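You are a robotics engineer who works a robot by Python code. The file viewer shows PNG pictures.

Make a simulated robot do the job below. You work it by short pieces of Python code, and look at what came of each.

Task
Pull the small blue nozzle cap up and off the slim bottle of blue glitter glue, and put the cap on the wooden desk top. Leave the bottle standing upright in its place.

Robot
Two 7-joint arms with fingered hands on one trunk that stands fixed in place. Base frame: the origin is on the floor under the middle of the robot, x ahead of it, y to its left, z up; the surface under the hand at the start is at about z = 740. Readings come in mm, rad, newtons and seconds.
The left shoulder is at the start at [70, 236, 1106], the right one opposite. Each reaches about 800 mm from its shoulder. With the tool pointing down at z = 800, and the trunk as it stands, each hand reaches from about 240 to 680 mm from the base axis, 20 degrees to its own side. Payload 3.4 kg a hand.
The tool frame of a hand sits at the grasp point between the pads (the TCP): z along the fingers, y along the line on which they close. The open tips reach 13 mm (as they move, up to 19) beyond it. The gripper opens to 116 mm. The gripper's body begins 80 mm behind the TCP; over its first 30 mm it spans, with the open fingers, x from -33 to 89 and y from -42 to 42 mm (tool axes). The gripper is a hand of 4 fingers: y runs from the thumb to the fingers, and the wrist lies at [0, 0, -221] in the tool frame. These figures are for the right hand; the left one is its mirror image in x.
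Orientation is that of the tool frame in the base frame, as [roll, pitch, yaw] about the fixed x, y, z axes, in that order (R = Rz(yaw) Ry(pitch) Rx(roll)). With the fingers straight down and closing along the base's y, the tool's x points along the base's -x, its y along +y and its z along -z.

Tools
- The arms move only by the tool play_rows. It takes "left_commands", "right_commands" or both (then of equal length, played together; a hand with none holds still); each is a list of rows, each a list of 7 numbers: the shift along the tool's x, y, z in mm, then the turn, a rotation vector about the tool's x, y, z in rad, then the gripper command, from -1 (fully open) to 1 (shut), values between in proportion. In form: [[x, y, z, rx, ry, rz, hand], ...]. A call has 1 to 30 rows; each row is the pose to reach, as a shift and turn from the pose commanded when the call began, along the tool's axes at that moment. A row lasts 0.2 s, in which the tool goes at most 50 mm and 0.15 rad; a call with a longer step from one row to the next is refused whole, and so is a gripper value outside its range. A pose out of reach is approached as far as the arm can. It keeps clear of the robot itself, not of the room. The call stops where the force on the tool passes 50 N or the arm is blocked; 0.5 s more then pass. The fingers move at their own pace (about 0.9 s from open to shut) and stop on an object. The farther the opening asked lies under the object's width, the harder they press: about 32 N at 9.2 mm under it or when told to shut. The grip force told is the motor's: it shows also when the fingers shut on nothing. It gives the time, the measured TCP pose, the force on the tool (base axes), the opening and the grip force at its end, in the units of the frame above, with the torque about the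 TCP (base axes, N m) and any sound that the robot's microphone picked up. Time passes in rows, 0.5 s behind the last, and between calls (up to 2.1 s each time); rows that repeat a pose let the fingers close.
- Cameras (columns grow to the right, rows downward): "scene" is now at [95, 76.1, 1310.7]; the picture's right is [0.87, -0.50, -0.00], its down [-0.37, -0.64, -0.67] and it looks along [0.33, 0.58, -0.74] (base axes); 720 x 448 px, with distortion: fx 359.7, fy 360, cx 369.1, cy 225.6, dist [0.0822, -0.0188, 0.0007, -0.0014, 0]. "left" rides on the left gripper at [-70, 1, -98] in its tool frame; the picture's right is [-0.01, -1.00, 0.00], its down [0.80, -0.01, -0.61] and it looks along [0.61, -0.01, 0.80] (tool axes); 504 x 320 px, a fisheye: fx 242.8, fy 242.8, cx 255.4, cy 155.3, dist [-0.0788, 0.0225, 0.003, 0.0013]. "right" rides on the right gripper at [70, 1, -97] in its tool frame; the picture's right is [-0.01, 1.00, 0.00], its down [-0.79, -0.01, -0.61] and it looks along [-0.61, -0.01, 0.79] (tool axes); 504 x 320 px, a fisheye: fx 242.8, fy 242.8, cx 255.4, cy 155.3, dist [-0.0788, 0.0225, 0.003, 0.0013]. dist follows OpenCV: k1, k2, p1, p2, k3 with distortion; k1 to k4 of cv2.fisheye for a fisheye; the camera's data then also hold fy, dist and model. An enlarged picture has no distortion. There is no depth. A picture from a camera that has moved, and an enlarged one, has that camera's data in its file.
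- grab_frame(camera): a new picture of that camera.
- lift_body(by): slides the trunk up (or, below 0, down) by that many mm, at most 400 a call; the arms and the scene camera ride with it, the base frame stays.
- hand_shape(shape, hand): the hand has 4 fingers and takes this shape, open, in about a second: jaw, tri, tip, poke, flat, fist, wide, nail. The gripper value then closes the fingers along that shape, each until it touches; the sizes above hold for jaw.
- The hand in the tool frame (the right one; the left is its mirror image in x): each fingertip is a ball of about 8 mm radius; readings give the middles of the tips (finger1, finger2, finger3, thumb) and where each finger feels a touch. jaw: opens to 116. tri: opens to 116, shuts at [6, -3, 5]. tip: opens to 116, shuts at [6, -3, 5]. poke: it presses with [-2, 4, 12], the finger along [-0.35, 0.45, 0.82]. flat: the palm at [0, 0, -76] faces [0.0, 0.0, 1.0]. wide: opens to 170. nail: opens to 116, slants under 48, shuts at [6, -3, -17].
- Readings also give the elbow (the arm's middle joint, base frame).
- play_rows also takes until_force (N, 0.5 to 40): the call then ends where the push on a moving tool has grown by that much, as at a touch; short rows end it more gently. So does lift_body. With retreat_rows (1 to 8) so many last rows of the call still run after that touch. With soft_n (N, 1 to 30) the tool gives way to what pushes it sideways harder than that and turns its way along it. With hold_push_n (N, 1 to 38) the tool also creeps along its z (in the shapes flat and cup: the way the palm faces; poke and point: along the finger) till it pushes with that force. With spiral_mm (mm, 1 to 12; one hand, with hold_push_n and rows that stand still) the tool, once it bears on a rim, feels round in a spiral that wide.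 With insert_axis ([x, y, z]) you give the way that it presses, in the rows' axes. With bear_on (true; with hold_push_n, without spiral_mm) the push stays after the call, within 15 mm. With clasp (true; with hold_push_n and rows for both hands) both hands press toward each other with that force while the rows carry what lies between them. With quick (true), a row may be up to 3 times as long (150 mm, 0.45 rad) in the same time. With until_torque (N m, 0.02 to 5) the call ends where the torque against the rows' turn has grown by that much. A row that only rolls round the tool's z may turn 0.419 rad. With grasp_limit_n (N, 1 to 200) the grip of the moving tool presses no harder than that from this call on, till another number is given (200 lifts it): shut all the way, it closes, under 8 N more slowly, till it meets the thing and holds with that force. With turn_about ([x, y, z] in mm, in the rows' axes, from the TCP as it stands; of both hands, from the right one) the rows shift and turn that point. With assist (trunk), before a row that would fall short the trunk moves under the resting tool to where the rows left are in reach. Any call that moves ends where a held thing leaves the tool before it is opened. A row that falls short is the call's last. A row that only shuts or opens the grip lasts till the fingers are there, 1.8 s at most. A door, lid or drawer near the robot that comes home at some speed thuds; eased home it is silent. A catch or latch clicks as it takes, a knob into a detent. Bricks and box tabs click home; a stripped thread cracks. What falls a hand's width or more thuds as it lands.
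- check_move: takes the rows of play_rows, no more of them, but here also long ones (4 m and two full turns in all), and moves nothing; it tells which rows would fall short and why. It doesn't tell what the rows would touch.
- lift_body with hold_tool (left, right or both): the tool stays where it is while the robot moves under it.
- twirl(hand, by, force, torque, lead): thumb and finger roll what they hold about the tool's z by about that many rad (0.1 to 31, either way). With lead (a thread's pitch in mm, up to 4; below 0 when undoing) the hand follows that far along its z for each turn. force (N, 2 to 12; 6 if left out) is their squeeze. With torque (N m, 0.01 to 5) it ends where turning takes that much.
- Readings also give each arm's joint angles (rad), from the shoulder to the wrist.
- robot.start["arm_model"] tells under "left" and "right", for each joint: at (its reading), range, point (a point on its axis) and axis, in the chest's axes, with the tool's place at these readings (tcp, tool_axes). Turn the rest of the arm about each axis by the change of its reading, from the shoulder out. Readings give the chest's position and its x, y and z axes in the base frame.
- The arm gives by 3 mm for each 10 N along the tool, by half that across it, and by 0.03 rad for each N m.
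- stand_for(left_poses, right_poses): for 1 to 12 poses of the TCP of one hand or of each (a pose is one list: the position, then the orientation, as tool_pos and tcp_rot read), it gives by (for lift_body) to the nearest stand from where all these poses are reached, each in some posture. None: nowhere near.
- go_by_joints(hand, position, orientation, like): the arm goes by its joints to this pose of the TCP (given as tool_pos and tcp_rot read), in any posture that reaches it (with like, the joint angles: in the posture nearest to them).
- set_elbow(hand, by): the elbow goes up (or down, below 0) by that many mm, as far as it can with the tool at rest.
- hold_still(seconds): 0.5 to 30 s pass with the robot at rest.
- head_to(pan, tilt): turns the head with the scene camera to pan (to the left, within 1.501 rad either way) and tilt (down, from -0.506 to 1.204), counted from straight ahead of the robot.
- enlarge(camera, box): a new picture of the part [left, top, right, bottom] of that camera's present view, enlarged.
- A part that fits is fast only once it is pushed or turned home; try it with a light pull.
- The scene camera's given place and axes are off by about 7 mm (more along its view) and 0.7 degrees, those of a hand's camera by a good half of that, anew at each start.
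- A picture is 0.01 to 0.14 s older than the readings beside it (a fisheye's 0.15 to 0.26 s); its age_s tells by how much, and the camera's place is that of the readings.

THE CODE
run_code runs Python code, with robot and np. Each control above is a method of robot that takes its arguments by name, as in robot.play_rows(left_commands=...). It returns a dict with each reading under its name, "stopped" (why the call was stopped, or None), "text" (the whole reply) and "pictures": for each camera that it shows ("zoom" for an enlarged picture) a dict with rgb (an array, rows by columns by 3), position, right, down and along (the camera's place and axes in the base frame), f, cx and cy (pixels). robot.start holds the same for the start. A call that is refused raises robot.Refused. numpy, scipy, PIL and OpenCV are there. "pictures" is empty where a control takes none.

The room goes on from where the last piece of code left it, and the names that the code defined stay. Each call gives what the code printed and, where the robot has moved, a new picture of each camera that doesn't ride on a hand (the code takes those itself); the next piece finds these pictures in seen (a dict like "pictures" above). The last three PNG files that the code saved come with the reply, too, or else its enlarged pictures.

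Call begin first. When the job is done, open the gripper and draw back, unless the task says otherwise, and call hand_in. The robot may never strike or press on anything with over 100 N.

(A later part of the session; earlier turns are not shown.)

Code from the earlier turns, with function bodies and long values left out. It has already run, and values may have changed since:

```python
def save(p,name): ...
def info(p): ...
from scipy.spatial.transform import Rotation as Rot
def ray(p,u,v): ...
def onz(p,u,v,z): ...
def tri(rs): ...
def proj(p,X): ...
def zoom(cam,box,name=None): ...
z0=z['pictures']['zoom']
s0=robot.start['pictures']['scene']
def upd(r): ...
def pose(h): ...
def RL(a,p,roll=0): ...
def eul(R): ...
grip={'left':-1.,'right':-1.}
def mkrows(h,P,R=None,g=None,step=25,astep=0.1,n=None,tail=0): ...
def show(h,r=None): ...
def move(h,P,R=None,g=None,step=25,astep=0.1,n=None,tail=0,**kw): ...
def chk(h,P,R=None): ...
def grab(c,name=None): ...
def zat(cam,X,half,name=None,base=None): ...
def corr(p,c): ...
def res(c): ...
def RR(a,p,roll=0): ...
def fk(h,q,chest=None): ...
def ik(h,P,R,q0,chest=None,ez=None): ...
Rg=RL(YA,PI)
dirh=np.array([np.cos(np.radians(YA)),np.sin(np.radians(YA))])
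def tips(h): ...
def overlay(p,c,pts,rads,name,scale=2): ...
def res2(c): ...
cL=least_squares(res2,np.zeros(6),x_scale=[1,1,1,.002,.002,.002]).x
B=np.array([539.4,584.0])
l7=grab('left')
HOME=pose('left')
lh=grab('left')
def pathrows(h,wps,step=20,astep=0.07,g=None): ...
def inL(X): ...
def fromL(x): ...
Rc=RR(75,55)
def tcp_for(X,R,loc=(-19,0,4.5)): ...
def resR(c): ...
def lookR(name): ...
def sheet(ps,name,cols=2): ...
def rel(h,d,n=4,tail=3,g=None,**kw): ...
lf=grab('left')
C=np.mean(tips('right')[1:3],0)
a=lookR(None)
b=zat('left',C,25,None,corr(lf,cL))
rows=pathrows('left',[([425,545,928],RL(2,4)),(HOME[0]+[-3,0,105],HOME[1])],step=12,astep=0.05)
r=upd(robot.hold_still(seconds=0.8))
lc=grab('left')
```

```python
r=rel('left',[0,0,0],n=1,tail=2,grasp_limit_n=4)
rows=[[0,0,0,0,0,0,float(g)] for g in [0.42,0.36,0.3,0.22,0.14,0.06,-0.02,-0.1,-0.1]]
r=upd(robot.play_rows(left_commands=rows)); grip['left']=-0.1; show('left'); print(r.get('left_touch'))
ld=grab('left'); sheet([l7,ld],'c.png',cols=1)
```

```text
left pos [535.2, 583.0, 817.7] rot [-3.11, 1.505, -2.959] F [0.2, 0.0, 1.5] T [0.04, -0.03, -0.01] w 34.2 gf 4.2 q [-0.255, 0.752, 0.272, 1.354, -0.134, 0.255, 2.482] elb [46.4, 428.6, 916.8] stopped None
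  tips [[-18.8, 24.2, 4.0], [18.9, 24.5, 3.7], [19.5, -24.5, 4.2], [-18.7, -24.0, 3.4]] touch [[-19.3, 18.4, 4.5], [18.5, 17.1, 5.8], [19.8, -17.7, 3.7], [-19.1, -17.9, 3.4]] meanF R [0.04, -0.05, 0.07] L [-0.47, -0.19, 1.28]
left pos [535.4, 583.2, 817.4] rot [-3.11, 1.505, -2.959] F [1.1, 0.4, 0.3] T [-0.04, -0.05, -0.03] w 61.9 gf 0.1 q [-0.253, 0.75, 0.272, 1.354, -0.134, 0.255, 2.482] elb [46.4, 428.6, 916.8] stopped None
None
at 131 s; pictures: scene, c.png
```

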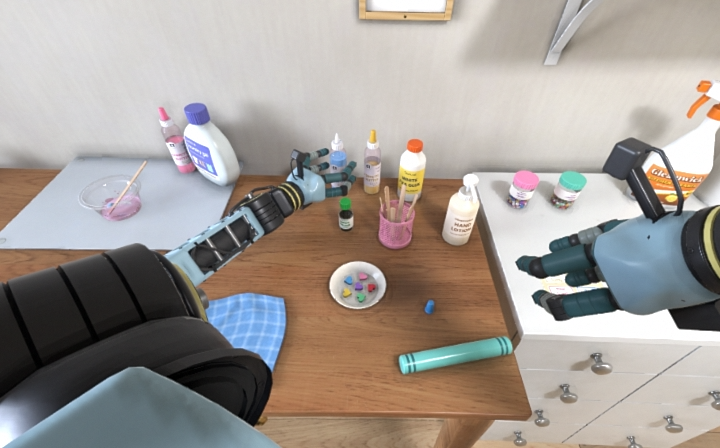

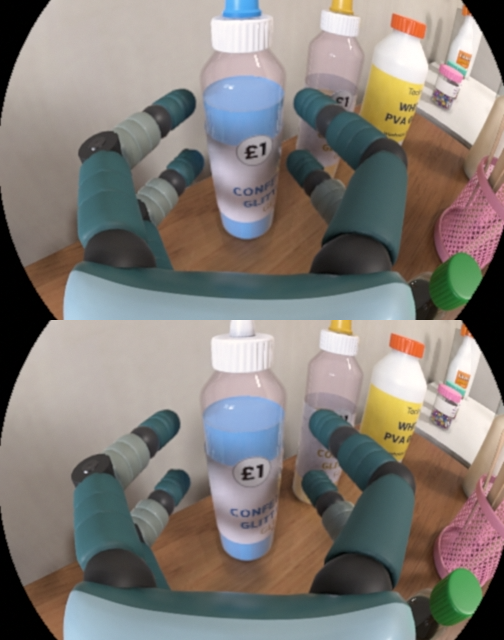

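```python
rows=pathrows('left',[(np.r_[B-13*dirh,820],Rg),(np.r_[B-18*dirh,860],Rg),(np.r_[B-40*dirh,875],Rg),(np.r_[B-105*dirh,900],Rg)],step=7)
r=upd(robot.play_rows(left_commands=rows,until_force=5)); show('left')
r=move('left',[385,550,960],RL(12,20),g=-1,step=12,astep=0.06,tail=1)
r=move('right',[400,40,1030],None,g=-1,step=15,tail=3)
r=upd(robot.head_to(pan=1.051,tilt=0.833))
s1=grab('scene'); sheet([s0,s1],'a.png',cols=1)
z1=zoom('scene',[370,90,590,270]); z2=zat('scene',[435,226,750],40); sheet([z0,z1,z2],'b.png')
lf=grab('left'); ze=zat('left',[545,580,825],80,'c.png',lf)
print(proj(corr(ze,cL),[539.4,584,740.7]),proj(corr(ze,cL),[539.4,584,877.7]))
```

```text
left pos [436.8, 570.2, 899.2] rot [3.085, 1.5, -3.037] F [-0.8, 0.6, 0.2] T [-0.01, 0.0, 0.0] w 62.2 gf 0.1 q [-0.887, 0.726, 0.724, 1.895, -0.016, 0.124, 2.559] elb [-63.5, 432.7, 974.4] stopped None
left pos [383.1, 547.5, 959.7] rot [3.14, 1.224, -2.932] F [0.3, 0.4, -0.6] T [-0.01, 0.0, 0.0] w 115.9 gf 0.1 q [-1.096, 0.606, 1.147, 2.265, 1.201, -0.487, 1.553] elb [-111.4, 412.7, 1004.3] stopped None
right pos [400.2, 42.0, 1031.2] rot [3.135, -0.605, 1.311] F [-0.1, -0.2, 0.6] T [0.0, -0.02, 0.03] w 115.8 gf 0.1 q [1.311, 0.482, -0.972, 2.056, 1.461, -1.497, 1.74] elb [320.4, -341.3, 1060.0] stopped None
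[236.5 377.9] [232.5 193.3]
at 142 s; pictures: scene, a.png, b.png, c.png
```

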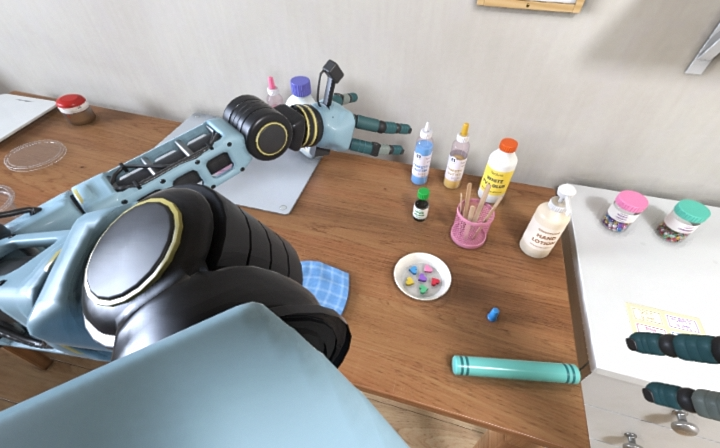

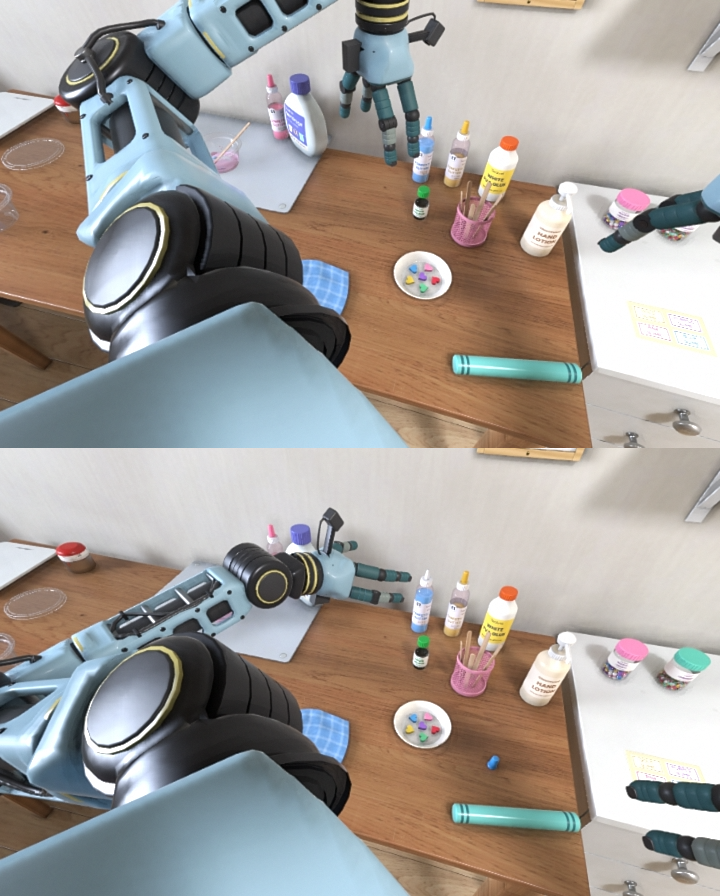

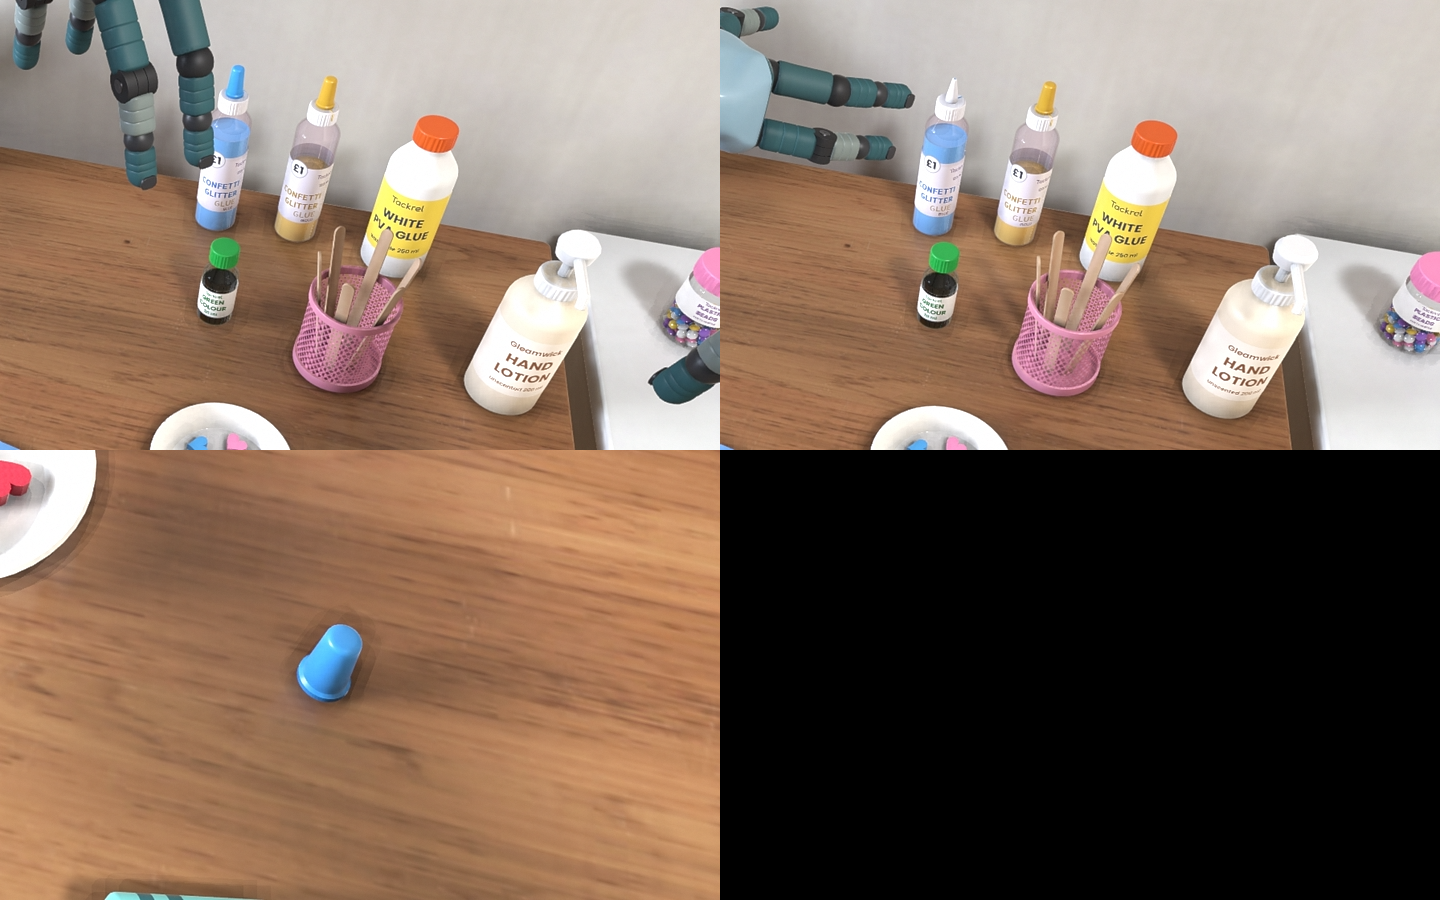

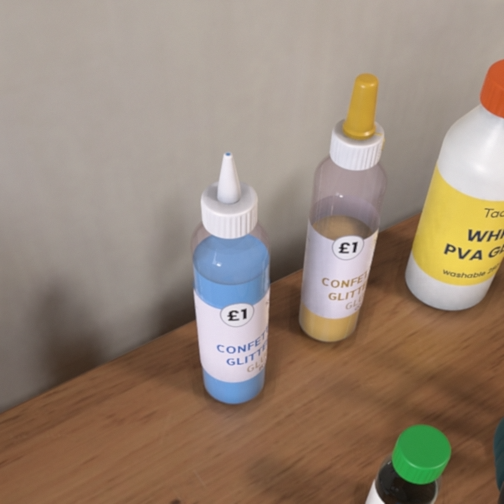

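Request:
hand_in()

```text
Handed in.
```

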